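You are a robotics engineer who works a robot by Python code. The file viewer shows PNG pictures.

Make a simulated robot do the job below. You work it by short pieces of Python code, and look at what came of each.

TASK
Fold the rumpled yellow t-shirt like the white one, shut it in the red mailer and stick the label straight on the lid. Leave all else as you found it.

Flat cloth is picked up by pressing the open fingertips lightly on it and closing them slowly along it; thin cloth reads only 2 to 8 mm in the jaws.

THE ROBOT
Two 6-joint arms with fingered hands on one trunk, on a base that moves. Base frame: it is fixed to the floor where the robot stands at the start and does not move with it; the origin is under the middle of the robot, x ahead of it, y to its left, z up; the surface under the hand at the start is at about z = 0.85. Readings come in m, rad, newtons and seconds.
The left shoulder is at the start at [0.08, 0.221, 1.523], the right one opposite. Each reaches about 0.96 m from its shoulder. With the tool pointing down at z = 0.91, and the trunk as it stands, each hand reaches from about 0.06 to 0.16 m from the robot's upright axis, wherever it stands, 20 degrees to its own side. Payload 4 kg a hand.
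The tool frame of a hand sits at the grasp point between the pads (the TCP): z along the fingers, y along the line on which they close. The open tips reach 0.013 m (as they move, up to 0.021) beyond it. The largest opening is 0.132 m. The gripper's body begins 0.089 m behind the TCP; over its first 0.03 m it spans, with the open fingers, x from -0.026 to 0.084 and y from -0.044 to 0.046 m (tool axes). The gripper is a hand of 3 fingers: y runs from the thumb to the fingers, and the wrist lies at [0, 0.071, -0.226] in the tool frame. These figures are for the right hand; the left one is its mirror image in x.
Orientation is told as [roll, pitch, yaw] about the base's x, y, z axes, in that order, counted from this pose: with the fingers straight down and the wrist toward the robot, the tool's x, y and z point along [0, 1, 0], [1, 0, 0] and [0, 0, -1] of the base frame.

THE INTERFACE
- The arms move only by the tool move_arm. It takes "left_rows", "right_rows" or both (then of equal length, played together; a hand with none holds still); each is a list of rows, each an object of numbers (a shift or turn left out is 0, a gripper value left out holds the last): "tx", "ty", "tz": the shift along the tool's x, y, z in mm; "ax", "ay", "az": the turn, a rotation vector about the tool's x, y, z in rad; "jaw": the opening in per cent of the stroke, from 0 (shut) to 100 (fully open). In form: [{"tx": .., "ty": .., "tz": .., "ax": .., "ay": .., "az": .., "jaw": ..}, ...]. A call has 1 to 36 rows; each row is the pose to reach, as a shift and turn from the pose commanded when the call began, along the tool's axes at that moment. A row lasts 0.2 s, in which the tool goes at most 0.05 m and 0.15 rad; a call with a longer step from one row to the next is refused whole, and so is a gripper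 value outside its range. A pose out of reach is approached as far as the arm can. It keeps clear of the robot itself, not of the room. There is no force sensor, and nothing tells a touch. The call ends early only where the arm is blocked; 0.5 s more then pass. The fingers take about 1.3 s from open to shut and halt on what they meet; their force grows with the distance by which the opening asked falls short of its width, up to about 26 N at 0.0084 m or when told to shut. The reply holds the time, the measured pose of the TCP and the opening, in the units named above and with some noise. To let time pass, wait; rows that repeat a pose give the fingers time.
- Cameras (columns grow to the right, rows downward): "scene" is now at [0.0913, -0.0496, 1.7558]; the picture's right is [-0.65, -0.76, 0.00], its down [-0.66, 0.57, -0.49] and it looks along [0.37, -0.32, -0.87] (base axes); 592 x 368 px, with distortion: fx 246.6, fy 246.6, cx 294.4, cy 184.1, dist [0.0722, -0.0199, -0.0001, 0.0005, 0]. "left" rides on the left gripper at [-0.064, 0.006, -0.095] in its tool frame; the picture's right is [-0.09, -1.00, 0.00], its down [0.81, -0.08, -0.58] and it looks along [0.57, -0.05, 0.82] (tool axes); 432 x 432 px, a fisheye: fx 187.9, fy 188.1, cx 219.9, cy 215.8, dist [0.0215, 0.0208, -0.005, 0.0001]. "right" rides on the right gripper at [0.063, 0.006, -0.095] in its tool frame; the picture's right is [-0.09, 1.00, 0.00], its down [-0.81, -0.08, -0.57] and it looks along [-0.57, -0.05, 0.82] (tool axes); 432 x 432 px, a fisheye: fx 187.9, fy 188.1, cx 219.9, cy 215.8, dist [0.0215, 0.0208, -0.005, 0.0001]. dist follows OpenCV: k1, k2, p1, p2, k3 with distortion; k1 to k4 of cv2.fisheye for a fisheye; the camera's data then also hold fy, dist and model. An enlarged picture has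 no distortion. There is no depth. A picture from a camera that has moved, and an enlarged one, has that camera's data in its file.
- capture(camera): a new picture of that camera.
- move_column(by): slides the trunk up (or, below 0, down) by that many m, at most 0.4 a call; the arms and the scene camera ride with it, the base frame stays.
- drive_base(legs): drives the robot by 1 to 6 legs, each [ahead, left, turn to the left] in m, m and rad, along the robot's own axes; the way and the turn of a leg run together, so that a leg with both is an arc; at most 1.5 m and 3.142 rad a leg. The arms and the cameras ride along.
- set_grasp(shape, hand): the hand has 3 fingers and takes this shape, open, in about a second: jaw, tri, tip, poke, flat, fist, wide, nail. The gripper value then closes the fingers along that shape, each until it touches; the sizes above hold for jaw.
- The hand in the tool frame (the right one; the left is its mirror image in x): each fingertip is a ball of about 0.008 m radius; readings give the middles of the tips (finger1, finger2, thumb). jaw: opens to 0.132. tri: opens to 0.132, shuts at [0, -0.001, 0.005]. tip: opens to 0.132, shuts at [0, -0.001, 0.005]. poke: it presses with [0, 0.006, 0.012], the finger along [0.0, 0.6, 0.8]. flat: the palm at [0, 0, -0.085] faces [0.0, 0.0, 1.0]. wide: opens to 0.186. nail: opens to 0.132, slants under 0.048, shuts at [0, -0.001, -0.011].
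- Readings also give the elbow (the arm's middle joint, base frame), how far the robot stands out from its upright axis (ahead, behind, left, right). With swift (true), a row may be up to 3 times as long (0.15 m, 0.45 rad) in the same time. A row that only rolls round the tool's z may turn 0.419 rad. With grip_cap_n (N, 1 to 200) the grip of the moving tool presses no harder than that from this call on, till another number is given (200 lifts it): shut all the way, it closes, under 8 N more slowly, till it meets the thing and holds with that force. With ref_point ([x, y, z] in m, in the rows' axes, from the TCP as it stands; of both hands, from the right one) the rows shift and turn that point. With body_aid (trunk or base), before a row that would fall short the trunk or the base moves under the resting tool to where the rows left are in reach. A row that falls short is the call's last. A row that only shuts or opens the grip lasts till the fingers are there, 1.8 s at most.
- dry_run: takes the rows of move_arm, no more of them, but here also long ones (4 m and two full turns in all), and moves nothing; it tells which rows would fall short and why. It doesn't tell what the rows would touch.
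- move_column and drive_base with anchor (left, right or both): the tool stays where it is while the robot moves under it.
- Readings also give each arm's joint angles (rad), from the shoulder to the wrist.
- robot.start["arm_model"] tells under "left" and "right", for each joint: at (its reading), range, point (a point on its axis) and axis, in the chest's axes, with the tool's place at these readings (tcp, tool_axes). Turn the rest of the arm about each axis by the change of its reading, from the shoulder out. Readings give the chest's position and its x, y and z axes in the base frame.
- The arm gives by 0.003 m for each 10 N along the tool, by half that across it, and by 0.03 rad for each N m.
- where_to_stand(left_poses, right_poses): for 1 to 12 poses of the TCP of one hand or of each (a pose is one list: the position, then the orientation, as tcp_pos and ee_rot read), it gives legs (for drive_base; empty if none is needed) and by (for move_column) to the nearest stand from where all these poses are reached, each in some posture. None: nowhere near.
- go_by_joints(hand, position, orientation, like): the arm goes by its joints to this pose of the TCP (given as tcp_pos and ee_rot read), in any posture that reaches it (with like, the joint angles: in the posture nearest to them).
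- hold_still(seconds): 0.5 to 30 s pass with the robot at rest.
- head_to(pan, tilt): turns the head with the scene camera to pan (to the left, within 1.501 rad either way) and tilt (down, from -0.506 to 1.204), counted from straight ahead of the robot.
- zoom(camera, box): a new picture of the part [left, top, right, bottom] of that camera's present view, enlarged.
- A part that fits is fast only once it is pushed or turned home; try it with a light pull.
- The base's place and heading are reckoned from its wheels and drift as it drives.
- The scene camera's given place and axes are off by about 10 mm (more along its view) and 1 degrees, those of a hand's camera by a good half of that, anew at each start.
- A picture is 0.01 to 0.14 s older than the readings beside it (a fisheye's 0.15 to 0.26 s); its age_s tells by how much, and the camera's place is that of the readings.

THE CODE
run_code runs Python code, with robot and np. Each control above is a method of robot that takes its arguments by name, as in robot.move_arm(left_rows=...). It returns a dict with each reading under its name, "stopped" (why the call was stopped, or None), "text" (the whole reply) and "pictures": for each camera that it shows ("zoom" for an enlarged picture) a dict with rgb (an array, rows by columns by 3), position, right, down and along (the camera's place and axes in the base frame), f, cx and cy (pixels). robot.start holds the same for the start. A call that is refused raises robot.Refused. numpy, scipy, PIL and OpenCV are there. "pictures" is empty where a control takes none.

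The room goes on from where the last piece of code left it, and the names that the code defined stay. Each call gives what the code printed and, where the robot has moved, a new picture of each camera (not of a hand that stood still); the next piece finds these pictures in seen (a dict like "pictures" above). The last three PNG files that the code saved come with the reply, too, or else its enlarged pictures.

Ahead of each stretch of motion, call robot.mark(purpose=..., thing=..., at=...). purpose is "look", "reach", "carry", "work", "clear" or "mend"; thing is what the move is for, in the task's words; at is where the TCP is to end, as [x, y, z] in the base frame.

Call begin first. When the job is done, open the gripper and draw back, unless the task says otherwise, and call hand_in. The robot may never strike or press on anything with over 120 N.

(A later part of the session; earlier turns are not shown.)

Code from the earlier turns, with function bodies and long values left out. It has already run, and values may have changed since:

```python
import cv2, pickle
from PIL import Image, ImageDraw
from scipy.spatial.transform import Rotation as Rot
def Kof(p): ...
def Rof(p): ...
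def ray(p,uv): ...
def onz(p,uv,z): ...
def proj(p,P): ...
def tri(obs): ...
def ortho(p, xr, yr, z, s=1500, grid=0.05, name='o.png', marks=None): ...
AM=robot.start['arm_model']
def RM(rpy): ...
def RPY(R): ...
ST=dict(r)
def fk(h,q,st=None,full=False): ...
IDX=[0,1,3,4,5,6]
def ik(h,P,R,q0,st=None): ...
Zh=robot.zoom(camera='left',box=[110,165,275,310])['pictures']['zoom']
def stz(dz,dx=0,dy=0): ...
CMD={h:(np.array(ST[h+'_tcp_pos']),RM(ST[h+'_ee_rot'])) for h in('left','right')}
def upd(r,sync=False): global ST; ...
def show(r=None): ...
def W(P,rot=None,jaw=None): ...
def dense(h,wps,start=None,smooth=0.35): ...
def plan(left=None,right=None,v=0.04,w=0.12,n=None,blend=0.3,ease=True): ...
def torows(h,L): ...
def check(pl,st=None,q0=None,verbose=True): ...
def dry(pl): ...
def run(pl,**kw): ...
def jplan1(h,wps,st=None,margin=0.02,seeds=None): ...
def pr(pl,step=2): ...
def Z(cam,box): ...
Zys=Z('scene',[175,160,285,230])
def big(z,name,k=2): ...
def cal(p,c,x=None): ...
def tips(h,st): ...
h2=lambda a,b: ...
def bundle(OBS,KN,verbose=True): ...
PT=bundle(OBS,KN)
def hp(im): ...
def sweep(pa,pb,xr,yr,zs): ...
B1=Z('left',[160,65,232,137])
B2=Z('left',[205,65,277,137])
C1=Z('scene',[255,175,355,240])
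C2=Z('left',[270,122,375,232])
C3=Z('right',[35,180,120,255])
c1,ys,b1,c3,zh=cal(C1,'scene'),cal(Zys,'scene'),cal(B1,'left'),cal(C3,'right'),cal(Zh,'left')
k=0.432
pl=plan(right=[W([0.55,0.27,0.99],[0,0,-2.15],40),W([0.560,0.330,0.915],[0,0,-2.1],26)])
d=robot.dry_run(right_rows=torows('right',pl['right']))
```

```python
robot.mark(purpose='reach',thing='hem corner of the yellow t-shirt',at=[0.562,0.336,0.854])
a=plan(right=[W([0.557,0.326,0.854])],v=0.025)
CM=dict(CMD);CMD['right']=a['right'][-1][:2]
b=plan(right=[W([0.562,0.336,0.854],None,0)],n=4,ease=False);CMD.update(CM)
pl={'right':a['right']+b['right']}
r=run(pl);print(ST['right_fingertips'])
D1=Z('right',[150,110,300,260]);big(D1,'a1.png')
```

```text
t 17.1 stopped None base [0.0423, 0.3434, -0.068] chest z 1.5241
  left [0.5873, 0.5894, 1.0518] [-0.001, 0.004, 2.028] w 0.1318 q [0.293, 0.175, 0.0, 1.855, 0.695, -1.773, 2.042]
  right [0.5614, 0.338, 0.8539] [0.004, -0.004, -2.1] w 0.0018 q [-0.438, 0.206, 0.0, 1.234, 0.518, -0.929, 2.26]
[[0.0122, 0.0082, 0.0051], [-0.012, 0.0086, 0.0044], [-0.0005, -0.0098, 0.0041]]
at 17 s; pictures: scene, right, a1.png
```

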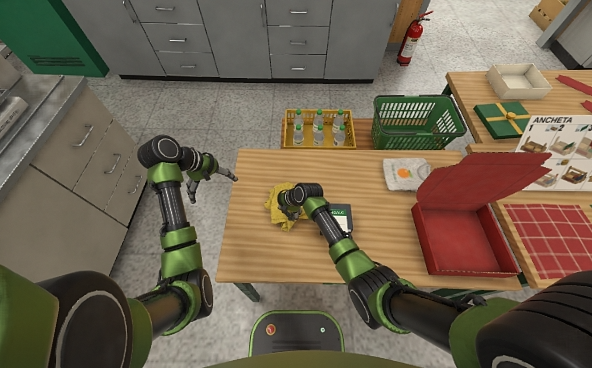

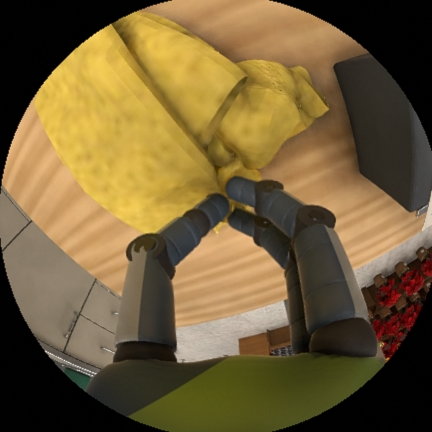

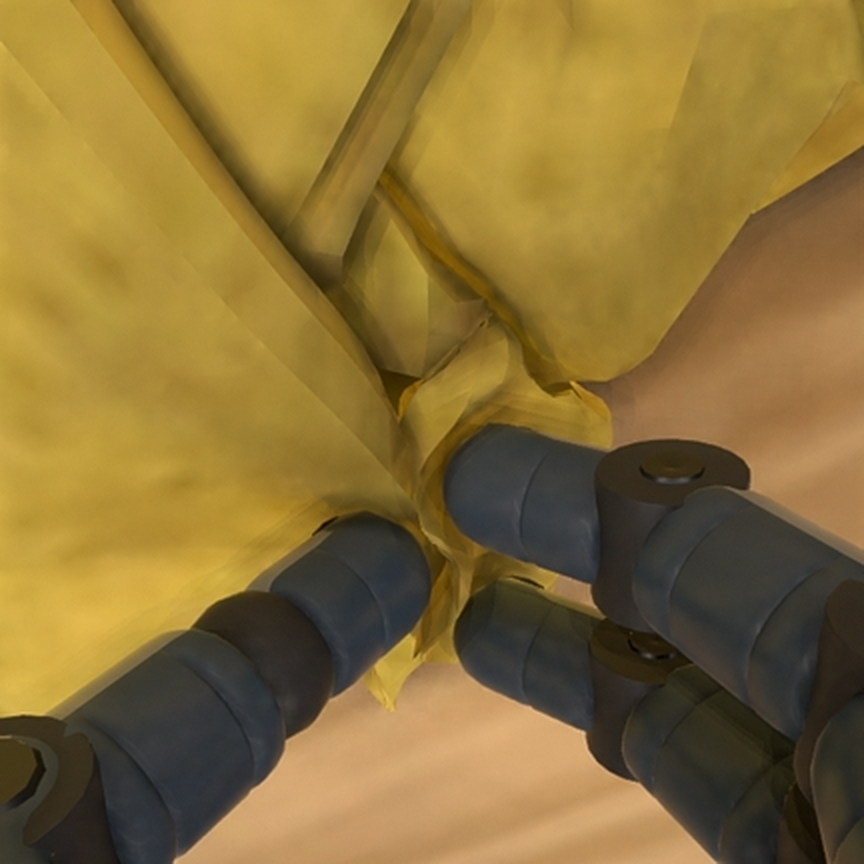

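```python
def O(yaw,tilt=0.,az=0.):
    """fingers down with this yaw, then tipped by tilt so that they point toward azimuth az"""
    ax=np.array([np.sin(az),-np.cos(az),0.])
    return Rot.from_rotvec(ax*tilt).as_matrix()@RM([0,0,yaw])
def marg(h,q):
    rg=np.array(AM[h]['range'])[IDX];x=np.array(q)[IDX];return np.minimum(x-rg[:,0],rg[:,1]-x).min()
for P in([0.60,0.34,1.40],[0.66,0.34,1.40]):
 for tilt in(0.7,1.0,1.3):
  for az in(0.5,0.9,1.3):
    for yaw in(-2.1,-1.5):
        q,e=ik('right',np.array(P),O(yaw,tilt,az),ST['right_joint angles'])
        print(P,tilt,az,yaw,q.round(2),'%.3f'%e,'%.2f'%marg('right',q))
```

```text
[0.6, 0.34, 1.4] 0.7 0.5 -2.1 [-0.34  0.52  0.    2.31  0.56 -1.55  2.63] 0.000 0.25
[0.6, 0.34, 1.4] 0.7 0.5 -1.5 [-0.29  0.61  0.    2.21  0.89 -1.81  2.18] 0.000 0.20
[0.6, 0.34, 1.4] 0.7 0.9 -2.1 [-0.22  0.54  0.    2.23  0.83 -1.49  2.78] 0.000 0.23
[0.6, 0.34, 1.4] 0.7 0.9 -1.5 [-0.18  0.62  0.    2.11  1.18 -1.71  2.27] 0.000 0.30
[0.6, 0.34, 1.4] 0.7 1.3 -2.1 [-0.15  0.6   0.    2.09  1.02 -1.52  2.92] 0.000 0.08
[0.6, 0.34, 1.4] 0.7 1.3 -1.5 [-0.13  0.67  0.    1.95  1.38 -1.69  2.39] 0.000 0.32
[0.6, 0.34, 1.4] 1.0 0.5 -2.1 [-0.32  0.3   0.    2.4   0.65 -1.16  2.43] 0.000 0.17
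[0.6, 0.34, 1.4] 1.0 0.5 -1.5 [-0.26  0.41  0.    2.33  0.93 -1.52  1.93] 0.000 0.23
[0.6, 0.34, 1.4] 1.0 0.9 -2.1 [-0.17  0.34  0.    2.28  1.01 -1.14  2.59] 0.000 0.29
[0.6, 0.34, 1.4] 1.0 0.9 -1.5 [-0.12  0.44  0.    2.18  1.33 -1.45  2.03] 0.000 0.39
[0.6, 0.34, 1.4] 1.0 1.3 -2.1 [-0.09  0.44  0.    2.1   1.25 -1.23  2.8 ] 0.000 0.21
[0.6, 0.34, 1.4] 1.0 1.3 -1.5 [-0.06  0.52  0.    1.96  1.59 -1.47  2.19] 0.000 0.54
[0.6, 0.34, 1.4] 1.3 0.5 -2.1 [-0.32  0.11  0.    2.37  0.93 -0.75  2.04] 0.000 0.19
[0.6, 0.34, 1.4] 1.3 0.5 -1.5 [-0.24  0.21  0.    2.35  1.06 -1.2   1.57] 0.000 0.21
[0.6, 0.34, 1.4] 1.3 0.9 -2.1 [-0.15  0.18  0.    2.24  1.37 -0.83  2.2 ] 0.000 0.33
[0.6, 0.34, 1.4] 1.3 0.9 -1.5 [-0.1   0.28  0.    2.16  1.57 -1.23  1.67] 0.000 0.41
[0.6, 0.34, 1.4] 1.3 1.3 -2.1 [-0.07  0.3   0.    2.06  1.57 -0.98  2.54] 0.000 0.46
[0.6, 0.34, 1.4] 1.3 1.3 -1.5 [-0.04  0.39  0.    1.92  1.86 -1.3   1.92] 0.000 0.65
[0.66, 0.34, 1.4] 0.7 0.5 -2.1 [-0.31  0.6   0.    2.12  0.6  -1.46  2.56] 0.000 0.44
[0.66, 0.34, 1.4] 0.7 0.5 -1.5 [-0.26  0.69  0.    2.01  0.9  -1.74  2.07] 0.000 0.27
[0.66, 0.34, 1.4] 0.7 0.9 -2.1 [-0.2   0.63  0.    2.03  0.86 -1.42  2.68] 0.000 0.32
[0.66, 0.34, 1.4] 0.7 0.9 -1.5 [-0.17  0.71  0.    1.9   1.17 -1.67  2.16] 0.000 0.34
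[0.66, 0.34, 1.4] 0.7 1.3 -2.1 [-0.14  0.7   0.    1.87  1.04 -1.47  2.82] 0.000 0.19
[0.66, 0.34, 1.4] 0.7 1.3 -1.5 [-0.12  0.77  0.    1.72  1.38 -1.67  2.26] 0.000 0.34
[0.66, 0.34, 1.4] 1.0 0.5 -2.1 [-0.28  0.4   0.    2.21  0.71 -1.1   2.36] 0.000 0.36
[0.66, 0.34, 1.4] 1.0 0.5 -1.5 [-0.23  0.51  0.    2.14  0.96 -1.47  1.84] 0.000 0.43
[0.66, 0.34, 1.4] 1.0 0.9 -2.1 [-0.16  0.45  0.    2.08  1.07 -1.1   2.5 ] 0.000 0.48
[0.66, 0.34, 1.4] 1.0 0.9 -1.5 [-0.12  0.54  0.    1.97  1.35 -1.43  1.93] 0.000 0.58
[0.66, 0.34, 1.4] 1.0 1.3 -2.1 [-0.09  0.55  0.    1.89  1.29 -1.2   2.69] 0.000 0.31
[0.66, 0.34, 1.4] 1.0 1.3 -1.5 [-0.07  0.64  0.    1.74  1.61 -1.47  2.08] 0.000 0.54
[0.66, 0.34, 1.4] 1.3 0.5 -2.1 [-0.28  0.23  0.    2.19  1.02 -0.74  1.96] 0.000 0.37
[0.66, 0.34, 1.4] 1.3 0.5 -1.5 [-0.22  0.33  0.    2.17  1.11 -1.18  1.5 ] 0.000 0.40
[0.66, 0.34, 1.4] 1.3 0.9 -2.1 [-0.14  0.31  0.    2.05  1.44 -0.83  2.11] 0.000 0.52
[0.66, 0.34, 1.4] 1.3 0.9 -1.5 [-0.09  0.4   0.    1.96  1.6  -1.23  1.59] 0.000 0.61
[0.66, 0.34, 1.4] 1.3 1.3 -2.1 [-0.07  0.43  0.    1.85  1.62 -0.98  2.44] 0.000 0.56
[0.66, 0.34, 1.4] 1.3 1.3 -1.5 [-0.05  0.53  0.    1.7   1.88 -1.33  1.82] 0.000 0.68
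at 17 s; pictures: none, as the robot has not moved
```

```python
def go(pl,purpose=None,thing=None,**kw):
    Q=check(pl)
    d=robot.dry_run(**{h+'_rows':torows(h,L[:36]) for h,L in pl.items()})
    if 'every row' not in d['text']:
        print(d['text']);return None
    if purpose: robot.mark(purpose=purpose,thing=thing,at=[float(x) for x in list(pl.values())[0][-1][0]])
    return run(pl,**kw)
pl=plan(right=[W([0.57,0.35,0.98],O(-2.1)),W([0.60,0.37,1.18],O(-2.0,0.5,0.9)),W([0.63,0.37,1.40],O(-1.8,1.1,1.0))],v=0.033)
r=go(pl,'work','lift the yellow t-shirt to let it hang')
```

```text
right rows 19 max err 0.0000 at 0 qmin [-0.44  0.2   0.    1.24  0.46 -1.29  2.18] qmax [-0.17  0.41  0.    2.09  1.33 -0.95  2.42]
t 22.4 stopped None base [0.0423, 0.3434, -0.068] chest z 1.5241
  left [0.5873, 0.5893, 1.0518] [-0.001, 0.004, 2.028] w 0.1318 q [0.293, 0.175, 0.0, 1.857, 0.696, -1.773, 2.042]
  right [0.6299, 0.3725, 1.3998] [0.584, 0.993, -1.476] w 0.0 q [-0.187, 0.407, 0.0, 2.091, 1.307, -1.14, 2.199]
at 23 s; pictures: scene, right
```

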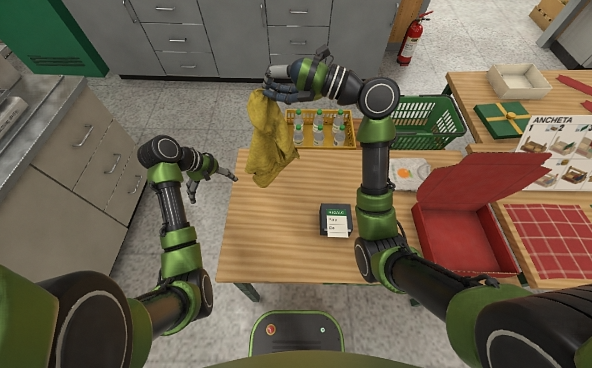

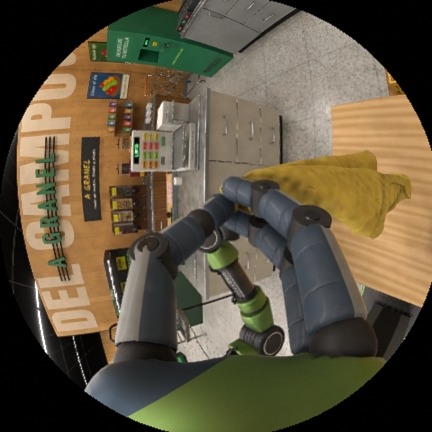

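```python
E1=Z('scene',[225,75,320,195]);E2=Z('right',[225,125,425,265]);EL=robot.capture(camera='left')['pictures']['left']
big(E1,'a1.png',2);big(E2,'a2.png');big(EL,'a3.png')
```

```text
at 27 s; pictures: a1.png, a2.png, a3.png
```

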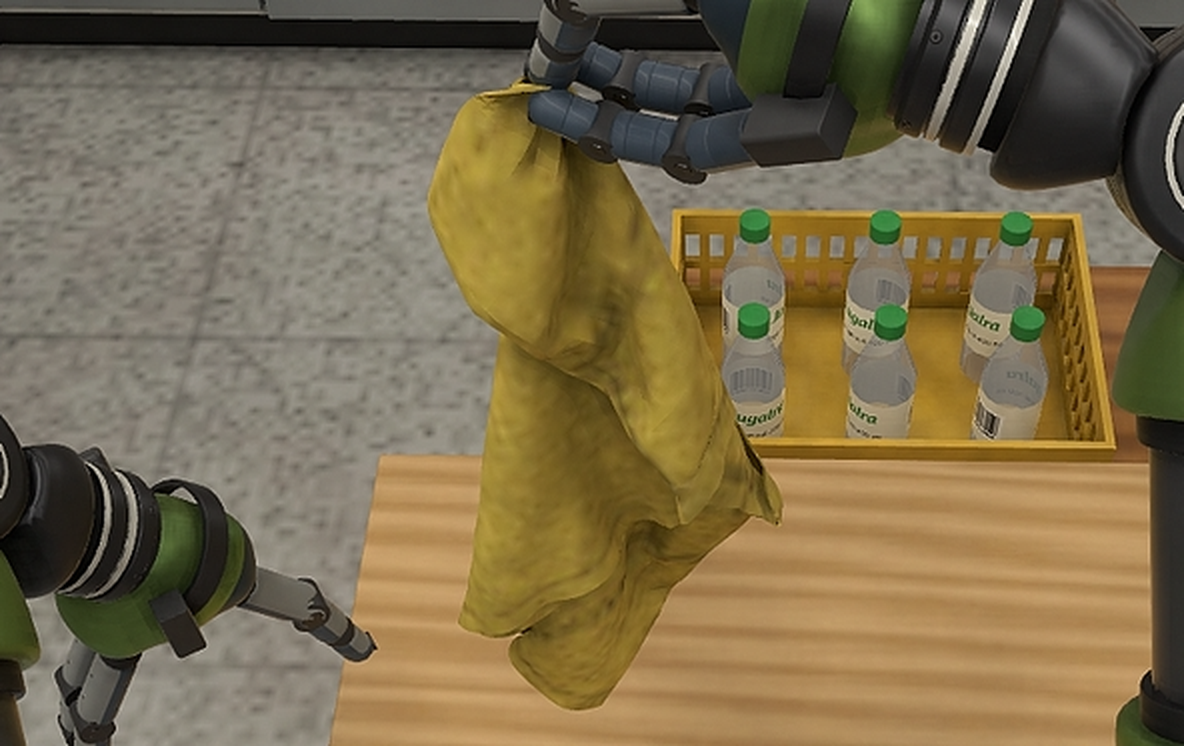

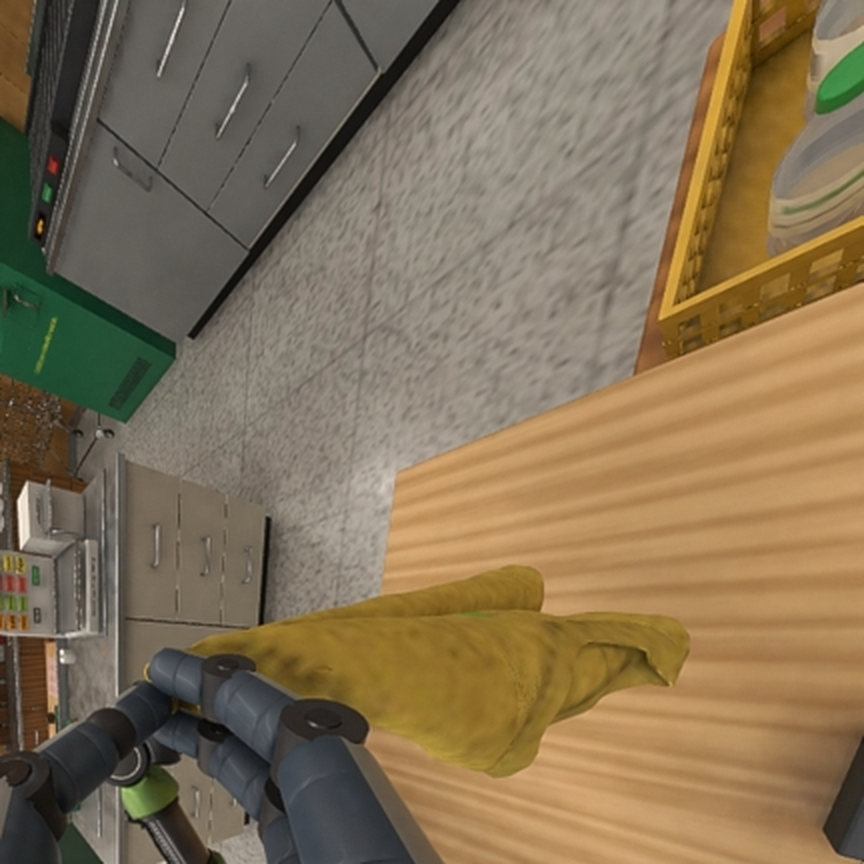

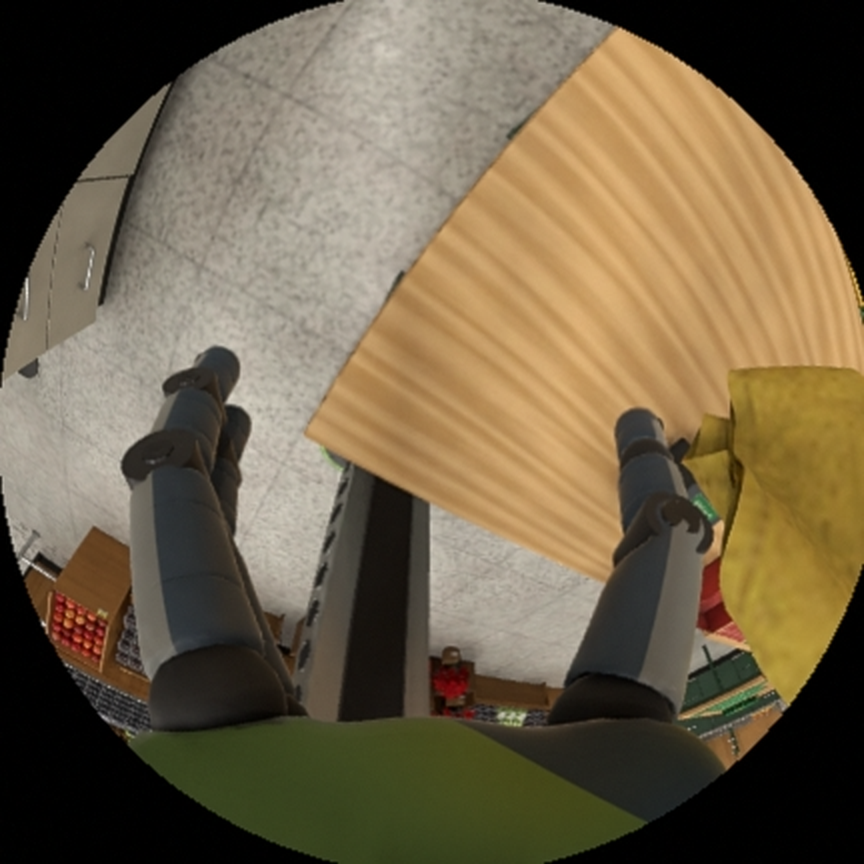

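```python
E3=Z('right',[335,140,420,240]);E4=Z('scene',[240,125,305,192]);E5=Z('left',[335,170,425,300])
big(E3,'a1.png',2);big(E4,'a2.png');big(E5,'a3.png')
```

```text
at 27 s; pictures: a1.png, a2.png, a3.png
```

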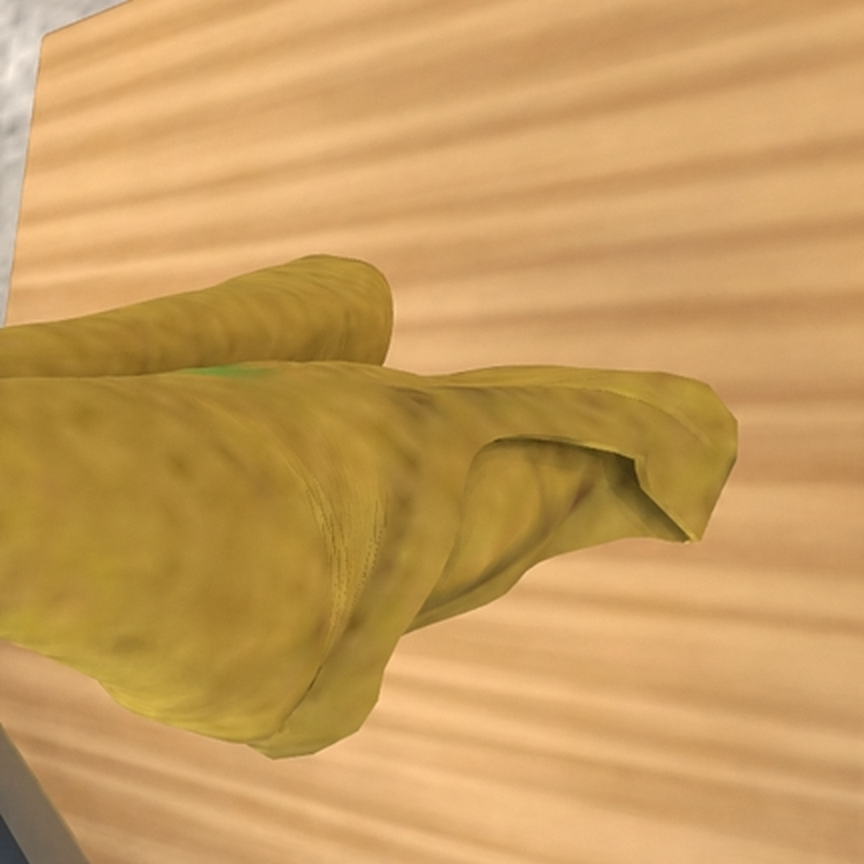

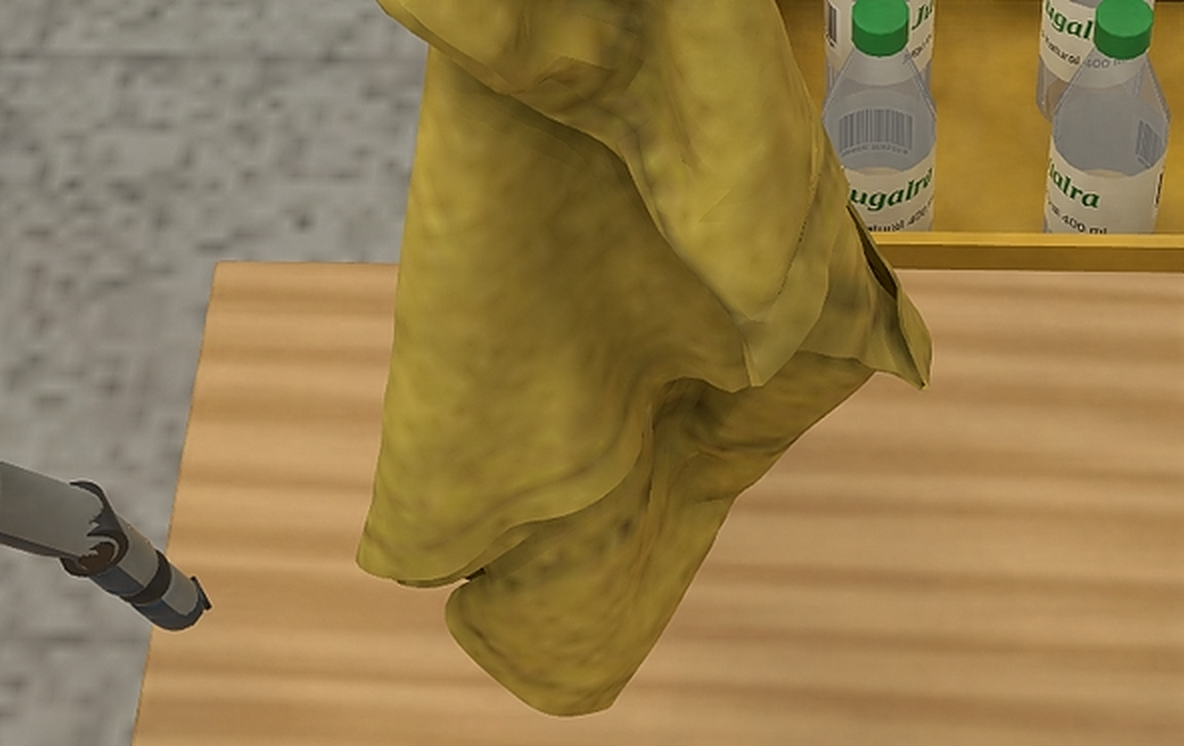

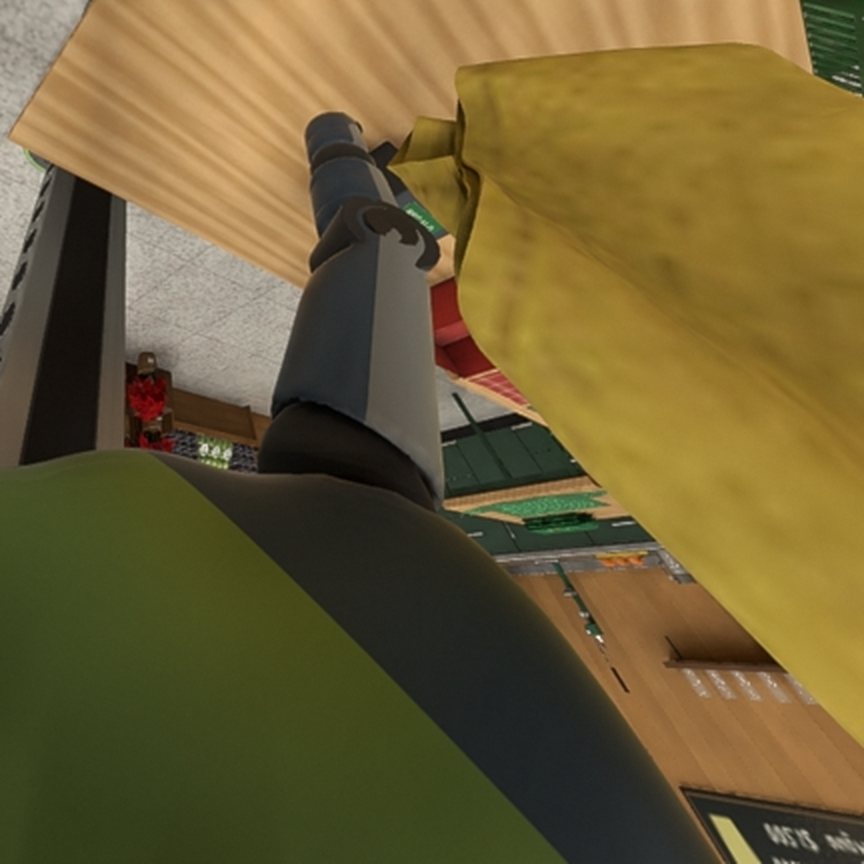

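```python
def epi(pa,uvs,targets,zr,k=2):
    cols=[(255,0,0),(0,0,255),(0,255,0),(255,0,255),(0,255,255),(255,255,255),(0,0,0)]
    for pb,name in targets:
        im=np.array(Image.fromarray(pb['rgb']).resize((pb['rgb'].shape[1]*k,pb['rgb'].shape[0]*k),Image.LANCZOS))
        for i,uv in enumerate(uvs):
            for z in zr:
                u=proj(pb,onz(pa,[uv],z))[0]*k
                if abs(u).max()<3000:
                    cv2.circle(im,(int(u[0]),int(u[1])),2,cols[i%7],-1)
                    if abs(z*20-round(z*20))<1e-6: cv2.putText(im,'%.2f'%z,(int(u[0])+3,int(u[1])-3),0,0.4,cols[i%7],1,cv2.LINE_AA)
        Image.fromarray(im).save(name)
e1,e3,e4,e5=cal(E1,'scene'),cal(E3,'right'),cal(E4,'scene'),cal(E5,'left')
epi(e4,[h2(925,387),h2(755,386),h2(358,565),h2(610,706),h2(447,605),h2(850,205)],[(e3,'a1.png'),(e5,'a2.png')],np.arange(0.85,1.35,0.01))
```

```text
at 27 s; pictures: a1.png, a2.png
```

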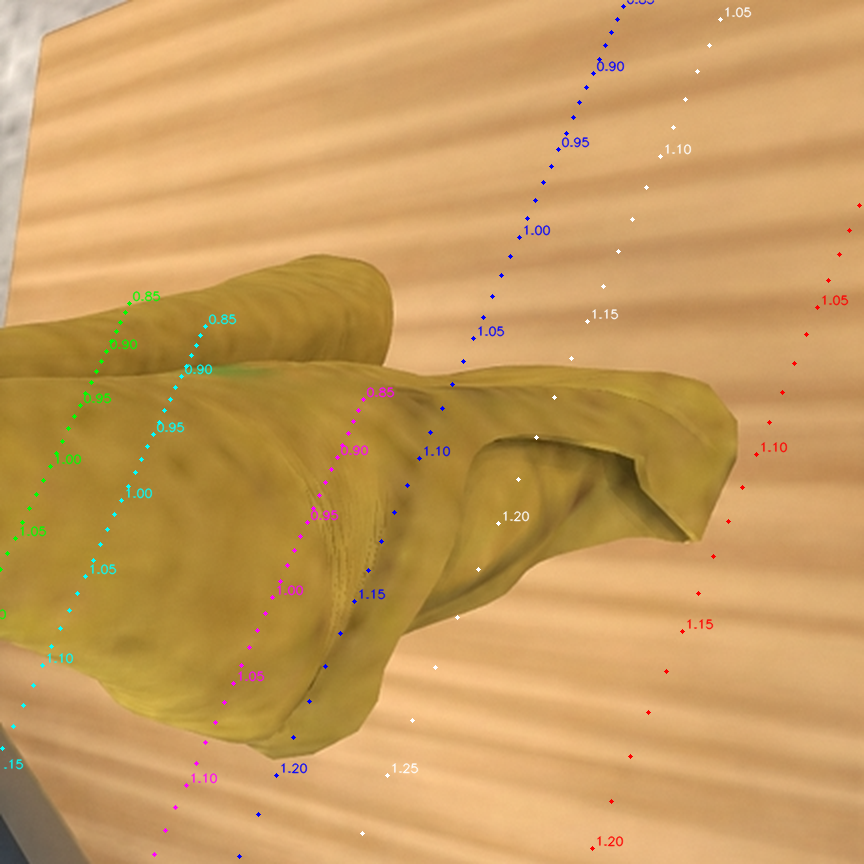

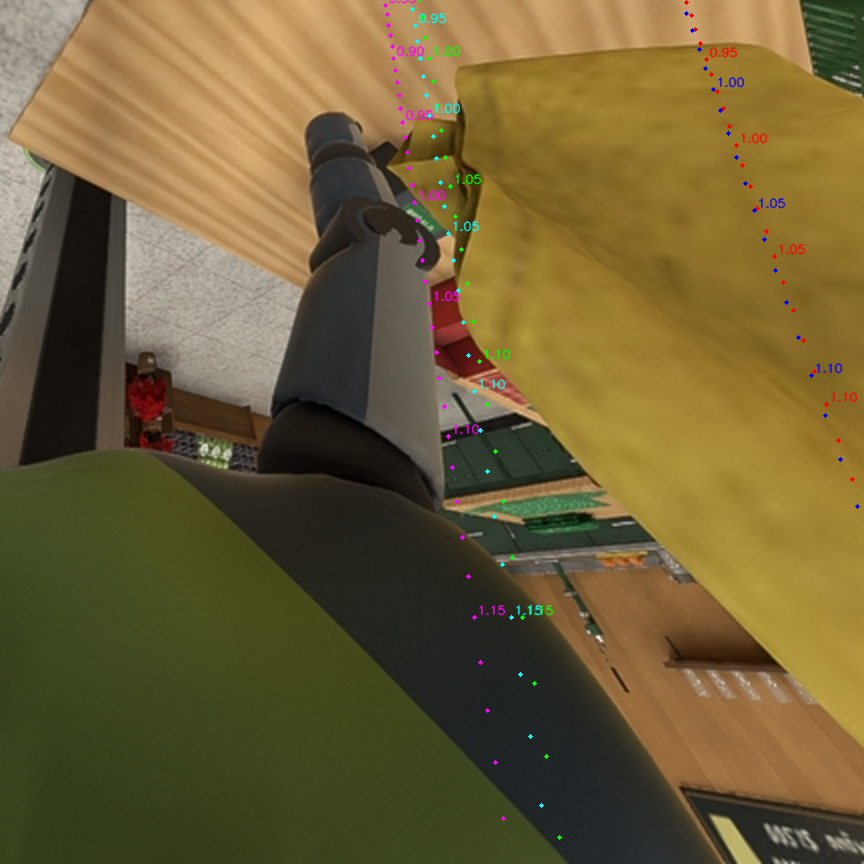

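```python
def OZ(zt,yt):
    z=np.array(zt,float);z/=np.linalg.norm(z);y=np.array(yt,float);y-=z*(y@z);y/=np.linalg.norm(y);return np.stack([np.cross(y,z),y,z],1)
def bestik(h,P,R,st=None,ref=None):
    out=[]
    for s in([0,0.3,0,1.8,0.7,-1.4,2.0],[0,0.3,0,1.8,0.0,-1.4,0],[0,0.3,0,1.8,-0.7,-1.4,-2.0],[0,0.3,0,1.8,1.5,-1.2,0.5],[0,0.3,0,1.8,-1.5,-1.2,-0.5]):
        q,e=ik(h,np.array(P),R,s,st);out.append((e>0.002,e if e>0.002 else np.abs(q-np.array(ref if ref is not None else ST[h+'_joint angles'])).sum(),q,e))
    out.sort(key=lambda x:x[:2]);return out[0][2],out[0][3]
for z in(1.35,1.3,1.25,1.2): print(z,onz(e1,[h2(430,200),h2(470,310),h2(560,365),h2(610,410),h2(680,520)],z)[:,:2].round(3).tolist())
for az in(-0.5,-0.9,-1.3):
  for el in(0,-0.4):
    zt=np.array([np.cos(az)*np.cos(el),np.sin(az)*np.cos(el),np.sin(el)]);lft=np.array([-np.sin(az),np.cos(az),0]);dn=np.cross(lft,zt)
    for ro in(0,0.8,1.6,2.4,3.14):
        R=OZ(zt,np.cos(ro)*lft+np.sin(ro)*dn);q,e=bestik('left',[0.55,0.48,1.27],R)
        print(az,el,ro,q.round(2),'%.3f %.2f'%(e,marg('left',q)))
```

```text
1.35 [[0.628, 0.428], [0.567, 0.411], [0.537, 0.378], [0.514, 0.361], [0.463, 0.338]]
1.3 [[0.686, 0.439], [0.618, 0.42], [0.584, 0.383], [0.559, 0.363], [0.502, 0.338]]
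1.25 [[0.744, 0.45], [0.669, 0.429], [0.632, 0.388], [0.604, 0.366], [0.541, 0.338]]
1.2 [[0.803, 0.461], [0.72, 0.437], [0.679, 0.392], [0.648, 0.369], [0.579, 0.338]]
-0.5 0 0 [ 0.42 -0.25  0.    2.29  1.56 -1.55  0.46] 0.000 0.28
-0.5 0 0.8 [ 0.36 -0.34  0.    2.2   1.98 -1.22  0.82] 0.000 0.37
-0.5 0 1.6 [ 0.2  -0.44  0.    2.21  2.43 -0.73  1.02] 0.000 0.35
-0.5 0 2.4 [-0.02 -0.51  0.    2.32 -2.59 -0.25  0.36] 0.000 0.25
-0.5 0 3.14 [-0.11 -0.5   0.    2.46  2.32  0.53  2.31] 0.000 0.11
-0.5 -0.4 0 [ 0.37 -0.09  0.    2.43  1.33 -1.76  1.02] 0.000 0.14
-0.5 -0.4 0.8 [ 0.37 -0.25  0.    2.41  1.5  -1.25  1.45] 0.000 0.15
-0.5 -0.4 1.6 [ 0.22 -0.4   0.    2.46  1.38 -0.61  2.04] 0.000 0.10
-0.5 -0.4 2.4 [-0.02 -0.43  0.    2.55 -0.19 -0.46 -2.23] 0.000 0.02
-0.5 -0.4 3.14 [-0.14 -0.31  0.    2.57 -0.51 -1.05 -1.43] 0.015 0.00
-0.9 0 0 [ 0.48 -0.    0.    2.05  1.78 -1.95  0.51] 0.000 0.05
-0.9 0 0.8 [ 0.46 -0.1   0.    1.99  2.1  -1.63  1.07] 0.000 0.38
-0.9 0 1.6 [ 0.41 -0.24  0.    2.06  2.23 -1.14  1.58] 0.000 0.50
-0.9 0 2.4 [ 0.34 -0.36  0.    2.22  1.94 -0.59  2.39] 0.000 0.34
-0.9 0 3.14 [ 0.31 -0.37  0.    2.38  0.84 -0.61 -2.32] 0.000 0.19
-0.9 -0.4 0 [ 0.42  0.08  0.    2.21  1.59 -2.01  0.93] 0.016 0.00
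-0.9 -0.4 0.8 [ 0.47 -0.01  0.    2.18  1.78 -1.66  1.49] 0.000 0.35
-0.9 -0.4 1.6 [ 0.44 -0.17  0.    2.29  1.67 -1.15  2.07] 0.000 0.28
-0.9 -0.4 2.4 [ 0.35 -0.27  0.    2.44 -2.09  0.8  -0.06] 0.000 0.13
-0.9 -0.4 3.14 [ 0.24 -0.21  0.    2.54  0.35 -1.11 -2.1 ] 0.000 0.02
-1.3 0 0 [ 0.4   0.09  0.    1.92  1.9  -2.01  0.56] 0.055 0.00
-1.3 0 0.8 [ 0.43  0.14  0.    1.72  2.25 -1.94  1.25] 0.000 0.07
-1.3 0 1.6 [ 0.44 -0.    0.    1.83  2.26 -1.46  1.86] 0.000 0.54
-1.3 0 2.4 [ 0.46 -0.12  0.    2.02  1.91 -1.05  2.67] 0.000 0.33
-1.3 0 3.14 [ 0.47 -0.13  0.    2.18  1.28 -1.07 -2.59] 0.000 0.39
-1.3 -0.4 0 [ 0.37  0.12  0.    2.09  1.71 -2.01  0.86] 0.079 0.00
-1.3 -0.4 0.8 [ 0.44  0.21  0.    1.9   2.   -1.97  1.54] 0.000 0.04
-1.3 -0.4 1.6 [ 0.47  0.07  0.    2.03  1.88 -1.51  2.14] 0.000 0.50
-1.3 -0.4 2.4 [ 0.46 -0.03  0.    2.22  1.43 -1.2   2.94] 0.000 0.06
-1.3 -0.4 3.14 [ 0.41 -0.01  0.    2.34  0.87 -1.35 -2.46] 0.000 0.22
at 27 s; pictures: none, as the robot has not moved
```

```python
def OA(az,el,ro):
    zt=np.array([np.cos(az)*np.cos(el),np.sin(az)*np.cos(el),np.sin(el)]);lft=np.array([-np.sin(az),np.cos(az),0]);dn=np.cross(lft,zt)
    return OZ(zt,np.cos(ro)*lft+np.sin(ro)*dn)
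pl=plan(left=[W([0.545,0.52,1.26],OA(-0.8,-0.1,0.7),45)])
r=go(pl,'reach','shoulder of the yellow t-shirt')
F1=Z('scene',[225,75,320,195]);big(F1,'a1.png');big(robot.capture(camera='left')['pictures']['left'],'a2.png')
```

```text
left rows 15 max err 0.0000 at 2 qmin [ 0.29 -0.11  0.    1.87  0.71 -1.76  1.08] qmax [ 0.6   0.17  0.    2.14  2.   -1.65  2.03]
t 30.9 stopped None base [0.0423, 0.3434, -0.068] chest z 1.5241
  left [0.5467, 0.5225, 1.2594] [-1.439, 0.695, 0.857] w 0.0597 q [0.599, -0.103, 0.0, 2.054, 2.004, -1.709, 1.091]
  right [0.6298, 0.373, 1.4001] [0.584, 0.996, -1.476] w 0.0 q [-0.187, 0.408, 0.0, 2.089, 1.307, -1.138, 2.197]
at 31 s; pictures: scene, left, a1.png, a2.png
```

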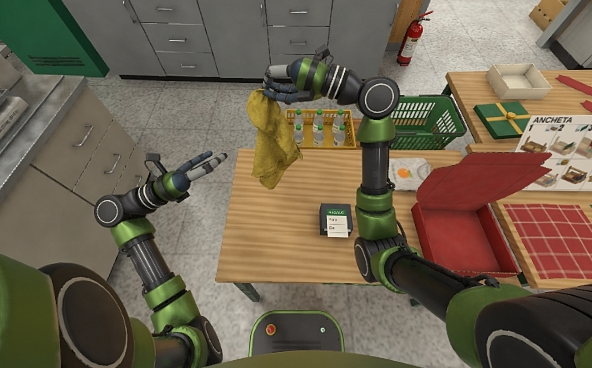

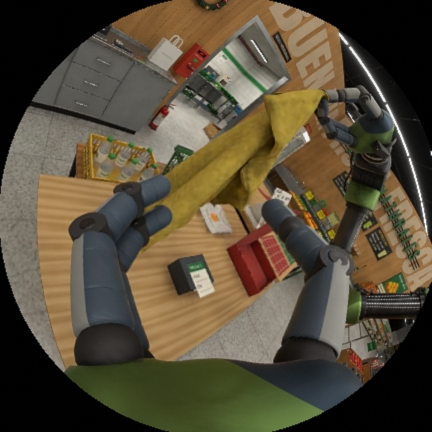

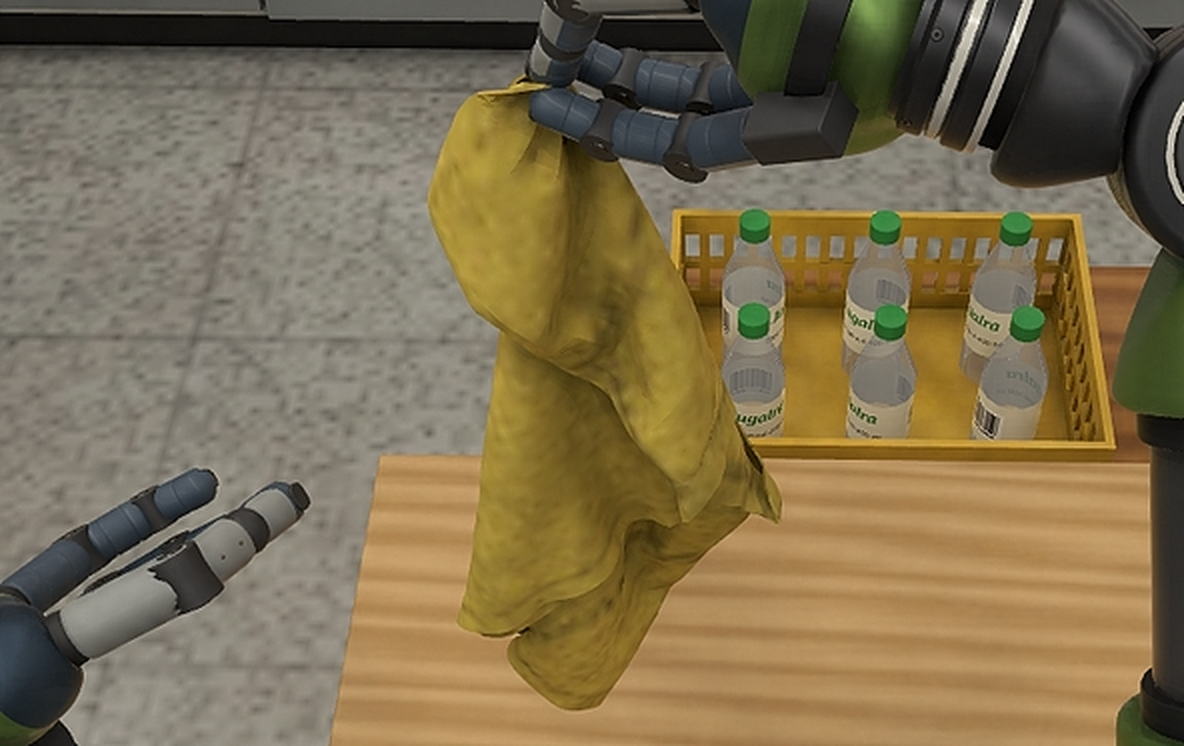

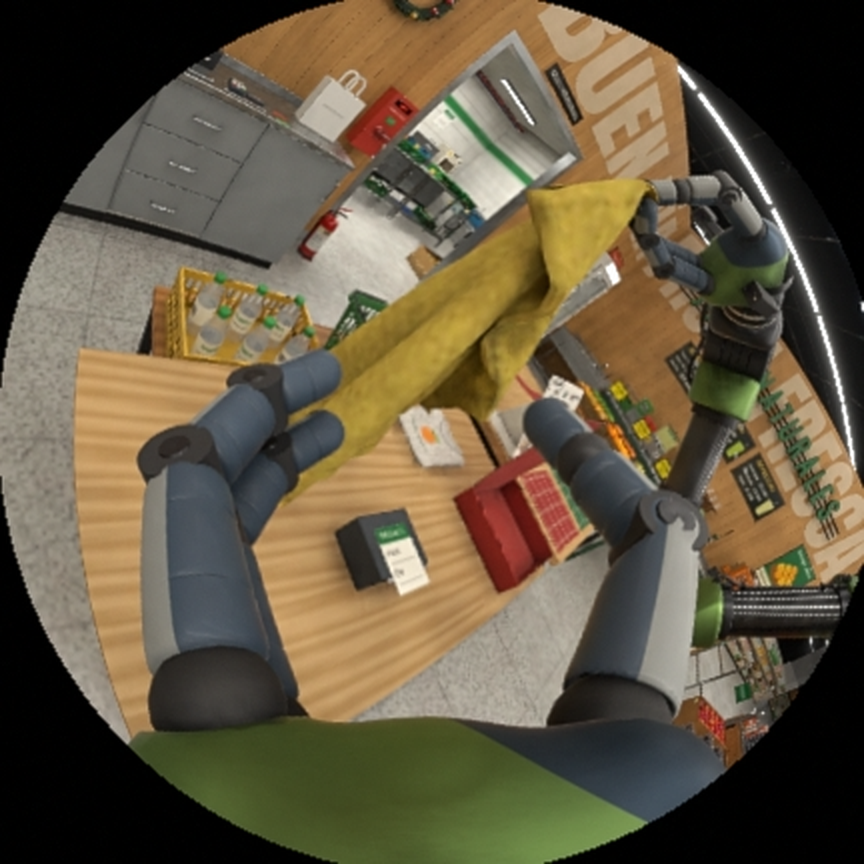

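```python
F2=Z('left',[200,80,335,220]);F3=Z('scene',[238,80,305,165])
f2,f3=cal(F2,'left'),cal(F3,'scene')
big(F2,'a0.png');big(F3,'a1.png')
epi(cal(F1,'scene'),[h2(430,200),h2(470,310),h2(560,365),h2(610,410),h2(680,520),h2(778,522)],[(f2,'a2.png')],np.arange(1.05,1.42,0.01))
```

```text
at 31 s; pictures: a0.png, a1.png, a2.png
```

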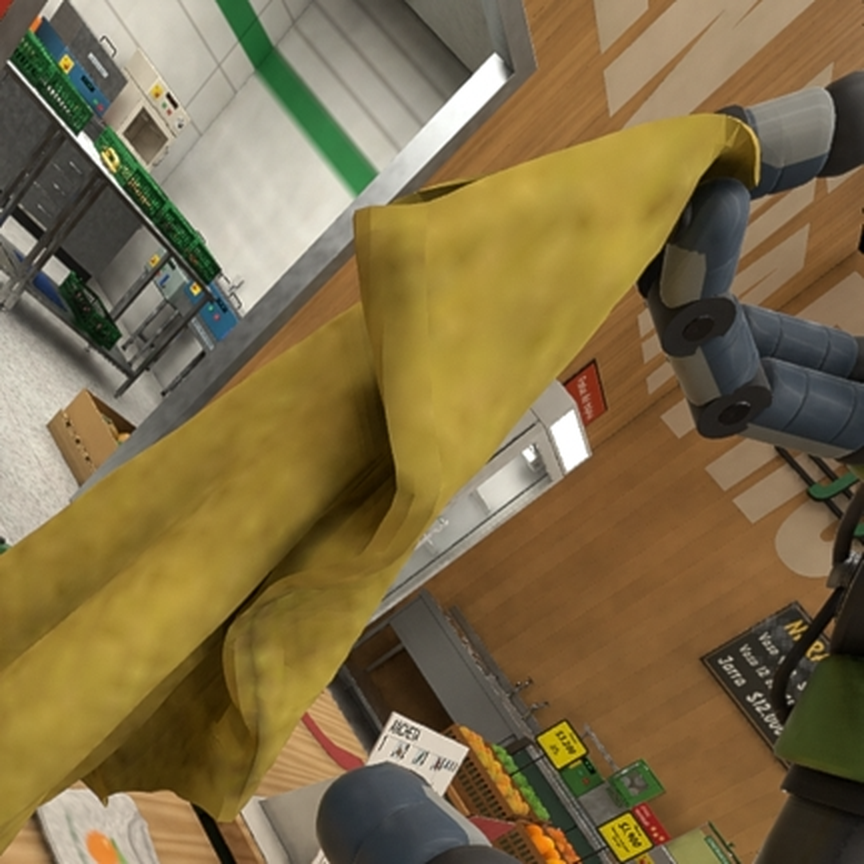

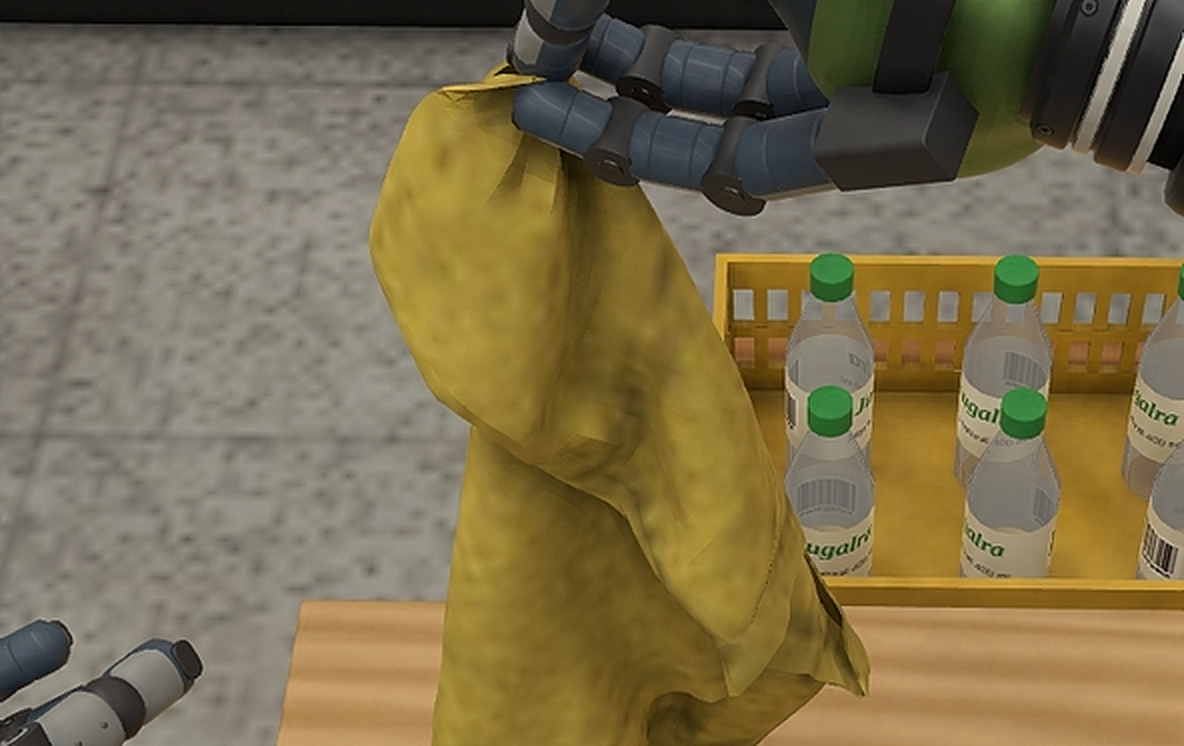

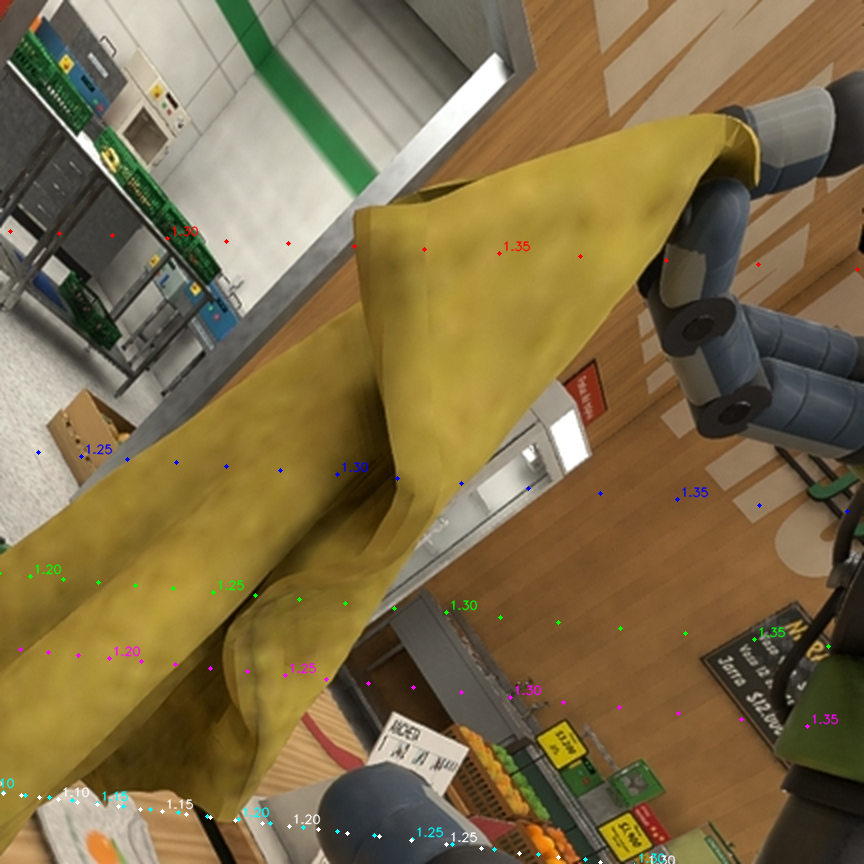

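```python
def edge3d(pa,pts,pb,poly,zr):
    poly=np.array(poly,float);dd=np.concatenate([np.linspace(poly[i],poly[i+1],30) for i in range(len(poly)-1)]);out=[]
    for uv in pts:
        X=np.array([onz(pa,[uv],z)[0] for z in zr]);u=proj(pb,X);D=np.linalg.norm(u[:,None]-dd[None],axis=2).min(1);i=D.argmin();out.append(X[i]);print(uv,X[i],round(D[i],1))
    return np.array(out)
EP=edge3d(f3,[h2(*x) for x in[(372,240),(400,330),(436,395),(480,432),(530,465),(580,490),(625,518),(660,580),(712,637),(730,695)]],f2,
  [h2(*x) for x in[(357,210),(362,300),(385,410),(398,490),(380,535),(358,560),(290,577),(255,595),(225,640),(228,690),(250,745),(235,820)]],np.arange(1.15,1.36,0.001))
G=np.array([0.613,0.386,1.296])
for az,el,ro in((-1.0,0.5,0),(-0.9,0.5,0.1),(-0.9,0.4,0),(-0.8,0.4,0)):
    R=OA(az,el,ro);q,e=ik('left',G,R,ST['left_joint angles']);print(az,el,ro,q.round(2),round(e,4),R[:,2],R[:,1])
```

```text
(186.0, 120.0) [0.6495 0.4324 1.331 ] 1.1
(200.0, 165.0) [0.625  0.4255 1.319 ] 1.4
(218.0, 197.5) [0.6075 0.4162 1.31  ] 1.4
(240.0, 216.0) [0.6038 0.4051 1.298 ] 0.7
(265.0, 232.5) [0.6175 0.3938 1.269 ] 0.5
(290.0, 245.0) [0.6229 0.3801 1.251 ] 0.5
(312.5, 259.0) [0.622 0.367 1.238] 0.9
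(330.0, 290.0) [0.6049 0.3571 1.227 ] 0.8
(356.0, 318.5) [0.5918 0.3416 1.213 ] 0.1
(365.0, 347.5) [0.5796 0.337  1.198 ] 0.6
-1.0 0.5 0 [ 0.14  0.14  0.    1.63  2.   -1.74 -0.05] 0.0 [ 0.4742 -0.7385  0.4794] [ 0.8415  0.5403 -0.    ]
-0.9 0.5 0.1 [ 0.13  0.08  0.    1.68  2.03 -1.64 -0.02] 0.0 [ 0.5455 -0.6874  0.4794] [ 0.8092  0.581  -0.0876]
-0.9 0.4 0 [ 0.15  0.07  0.    1.77  1.9  -1.63  0.04] 0.0 [ 0.5725 -0.7215  0.3894] [0.7833 0.6216 0.    ]
-0.8 0.4 0 [ 0.14  0.02  0.    1.83  1.87 -1.52  0.01] 0.0 [ 0.6417 -0.6607  0.3894] [ 0.7174  0.6967 -0.    ]
at 31 s; pictures: none, as the robot has not moved
```

```python
Rg=OA(-0.95,0.38,0.0);G=np.array([0.609,0.389,1.292])
pl=plan(left=[W(G-0.06*Rg[:,2]+[0,0,-0.004],Rg,24)],v=0.03)
r=go(pl,'reach','shoulder of the yellow t-shirt')
G1=Z('left',[140,110,310,280]);G2=Z('scene',[228,85,300,165]);big(G2,'a1.png')
def marks(p,X,name,k=2):
    im=np.array(Image.fromarray(p['rgb']).resize((p['rgb'].shape[1]*k,p['rgb'].shape[0]*k),Image.LANCZOS))
    for i,u in enumerate(proj(p,X)*k):
        if abs(u).max()<4000: cv2.circle(im,(int(u[0]),int(u[1])),3,(255,0,255),-1);cv2.putText(im,str(i),(int(u[0])+4,int(u[1])-3),0,0.45,(255,0,255),1,cv2.LINE_AA)
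    Image.fromarray(im).save(name)
marks(cal(G1,'left'),EP,'a2.png')
```

```text
left rows 9 max err 0.0000 at 6 qmin [ 0.3  -0.1   0.    1.76  1.93 -1.83  0.05] qmax [ 0.57  0.02  0.    2.04  2.01 -1.7   1.05]
t 33.4 stopped None base [0.0423, 0.3434, -0.068] chest z 1.5241
  left [0.5784, 0.4365, 1.2651] [-1.954, 0.005, 0.617] w 0.0312 q [0.307, 0.01, 0.0, 1.768, 1.944, -1.838, 0.059]
  right [0.6295, 0.3728, 1.4003] [0.584, 0.996, -1.475] w 0.0 q [-0.187, 0.407, 0.0, 2.091, 1.307, -1.138, 2.197]
at 34 s; pictures: scene, left, a1.png, a2.png
```

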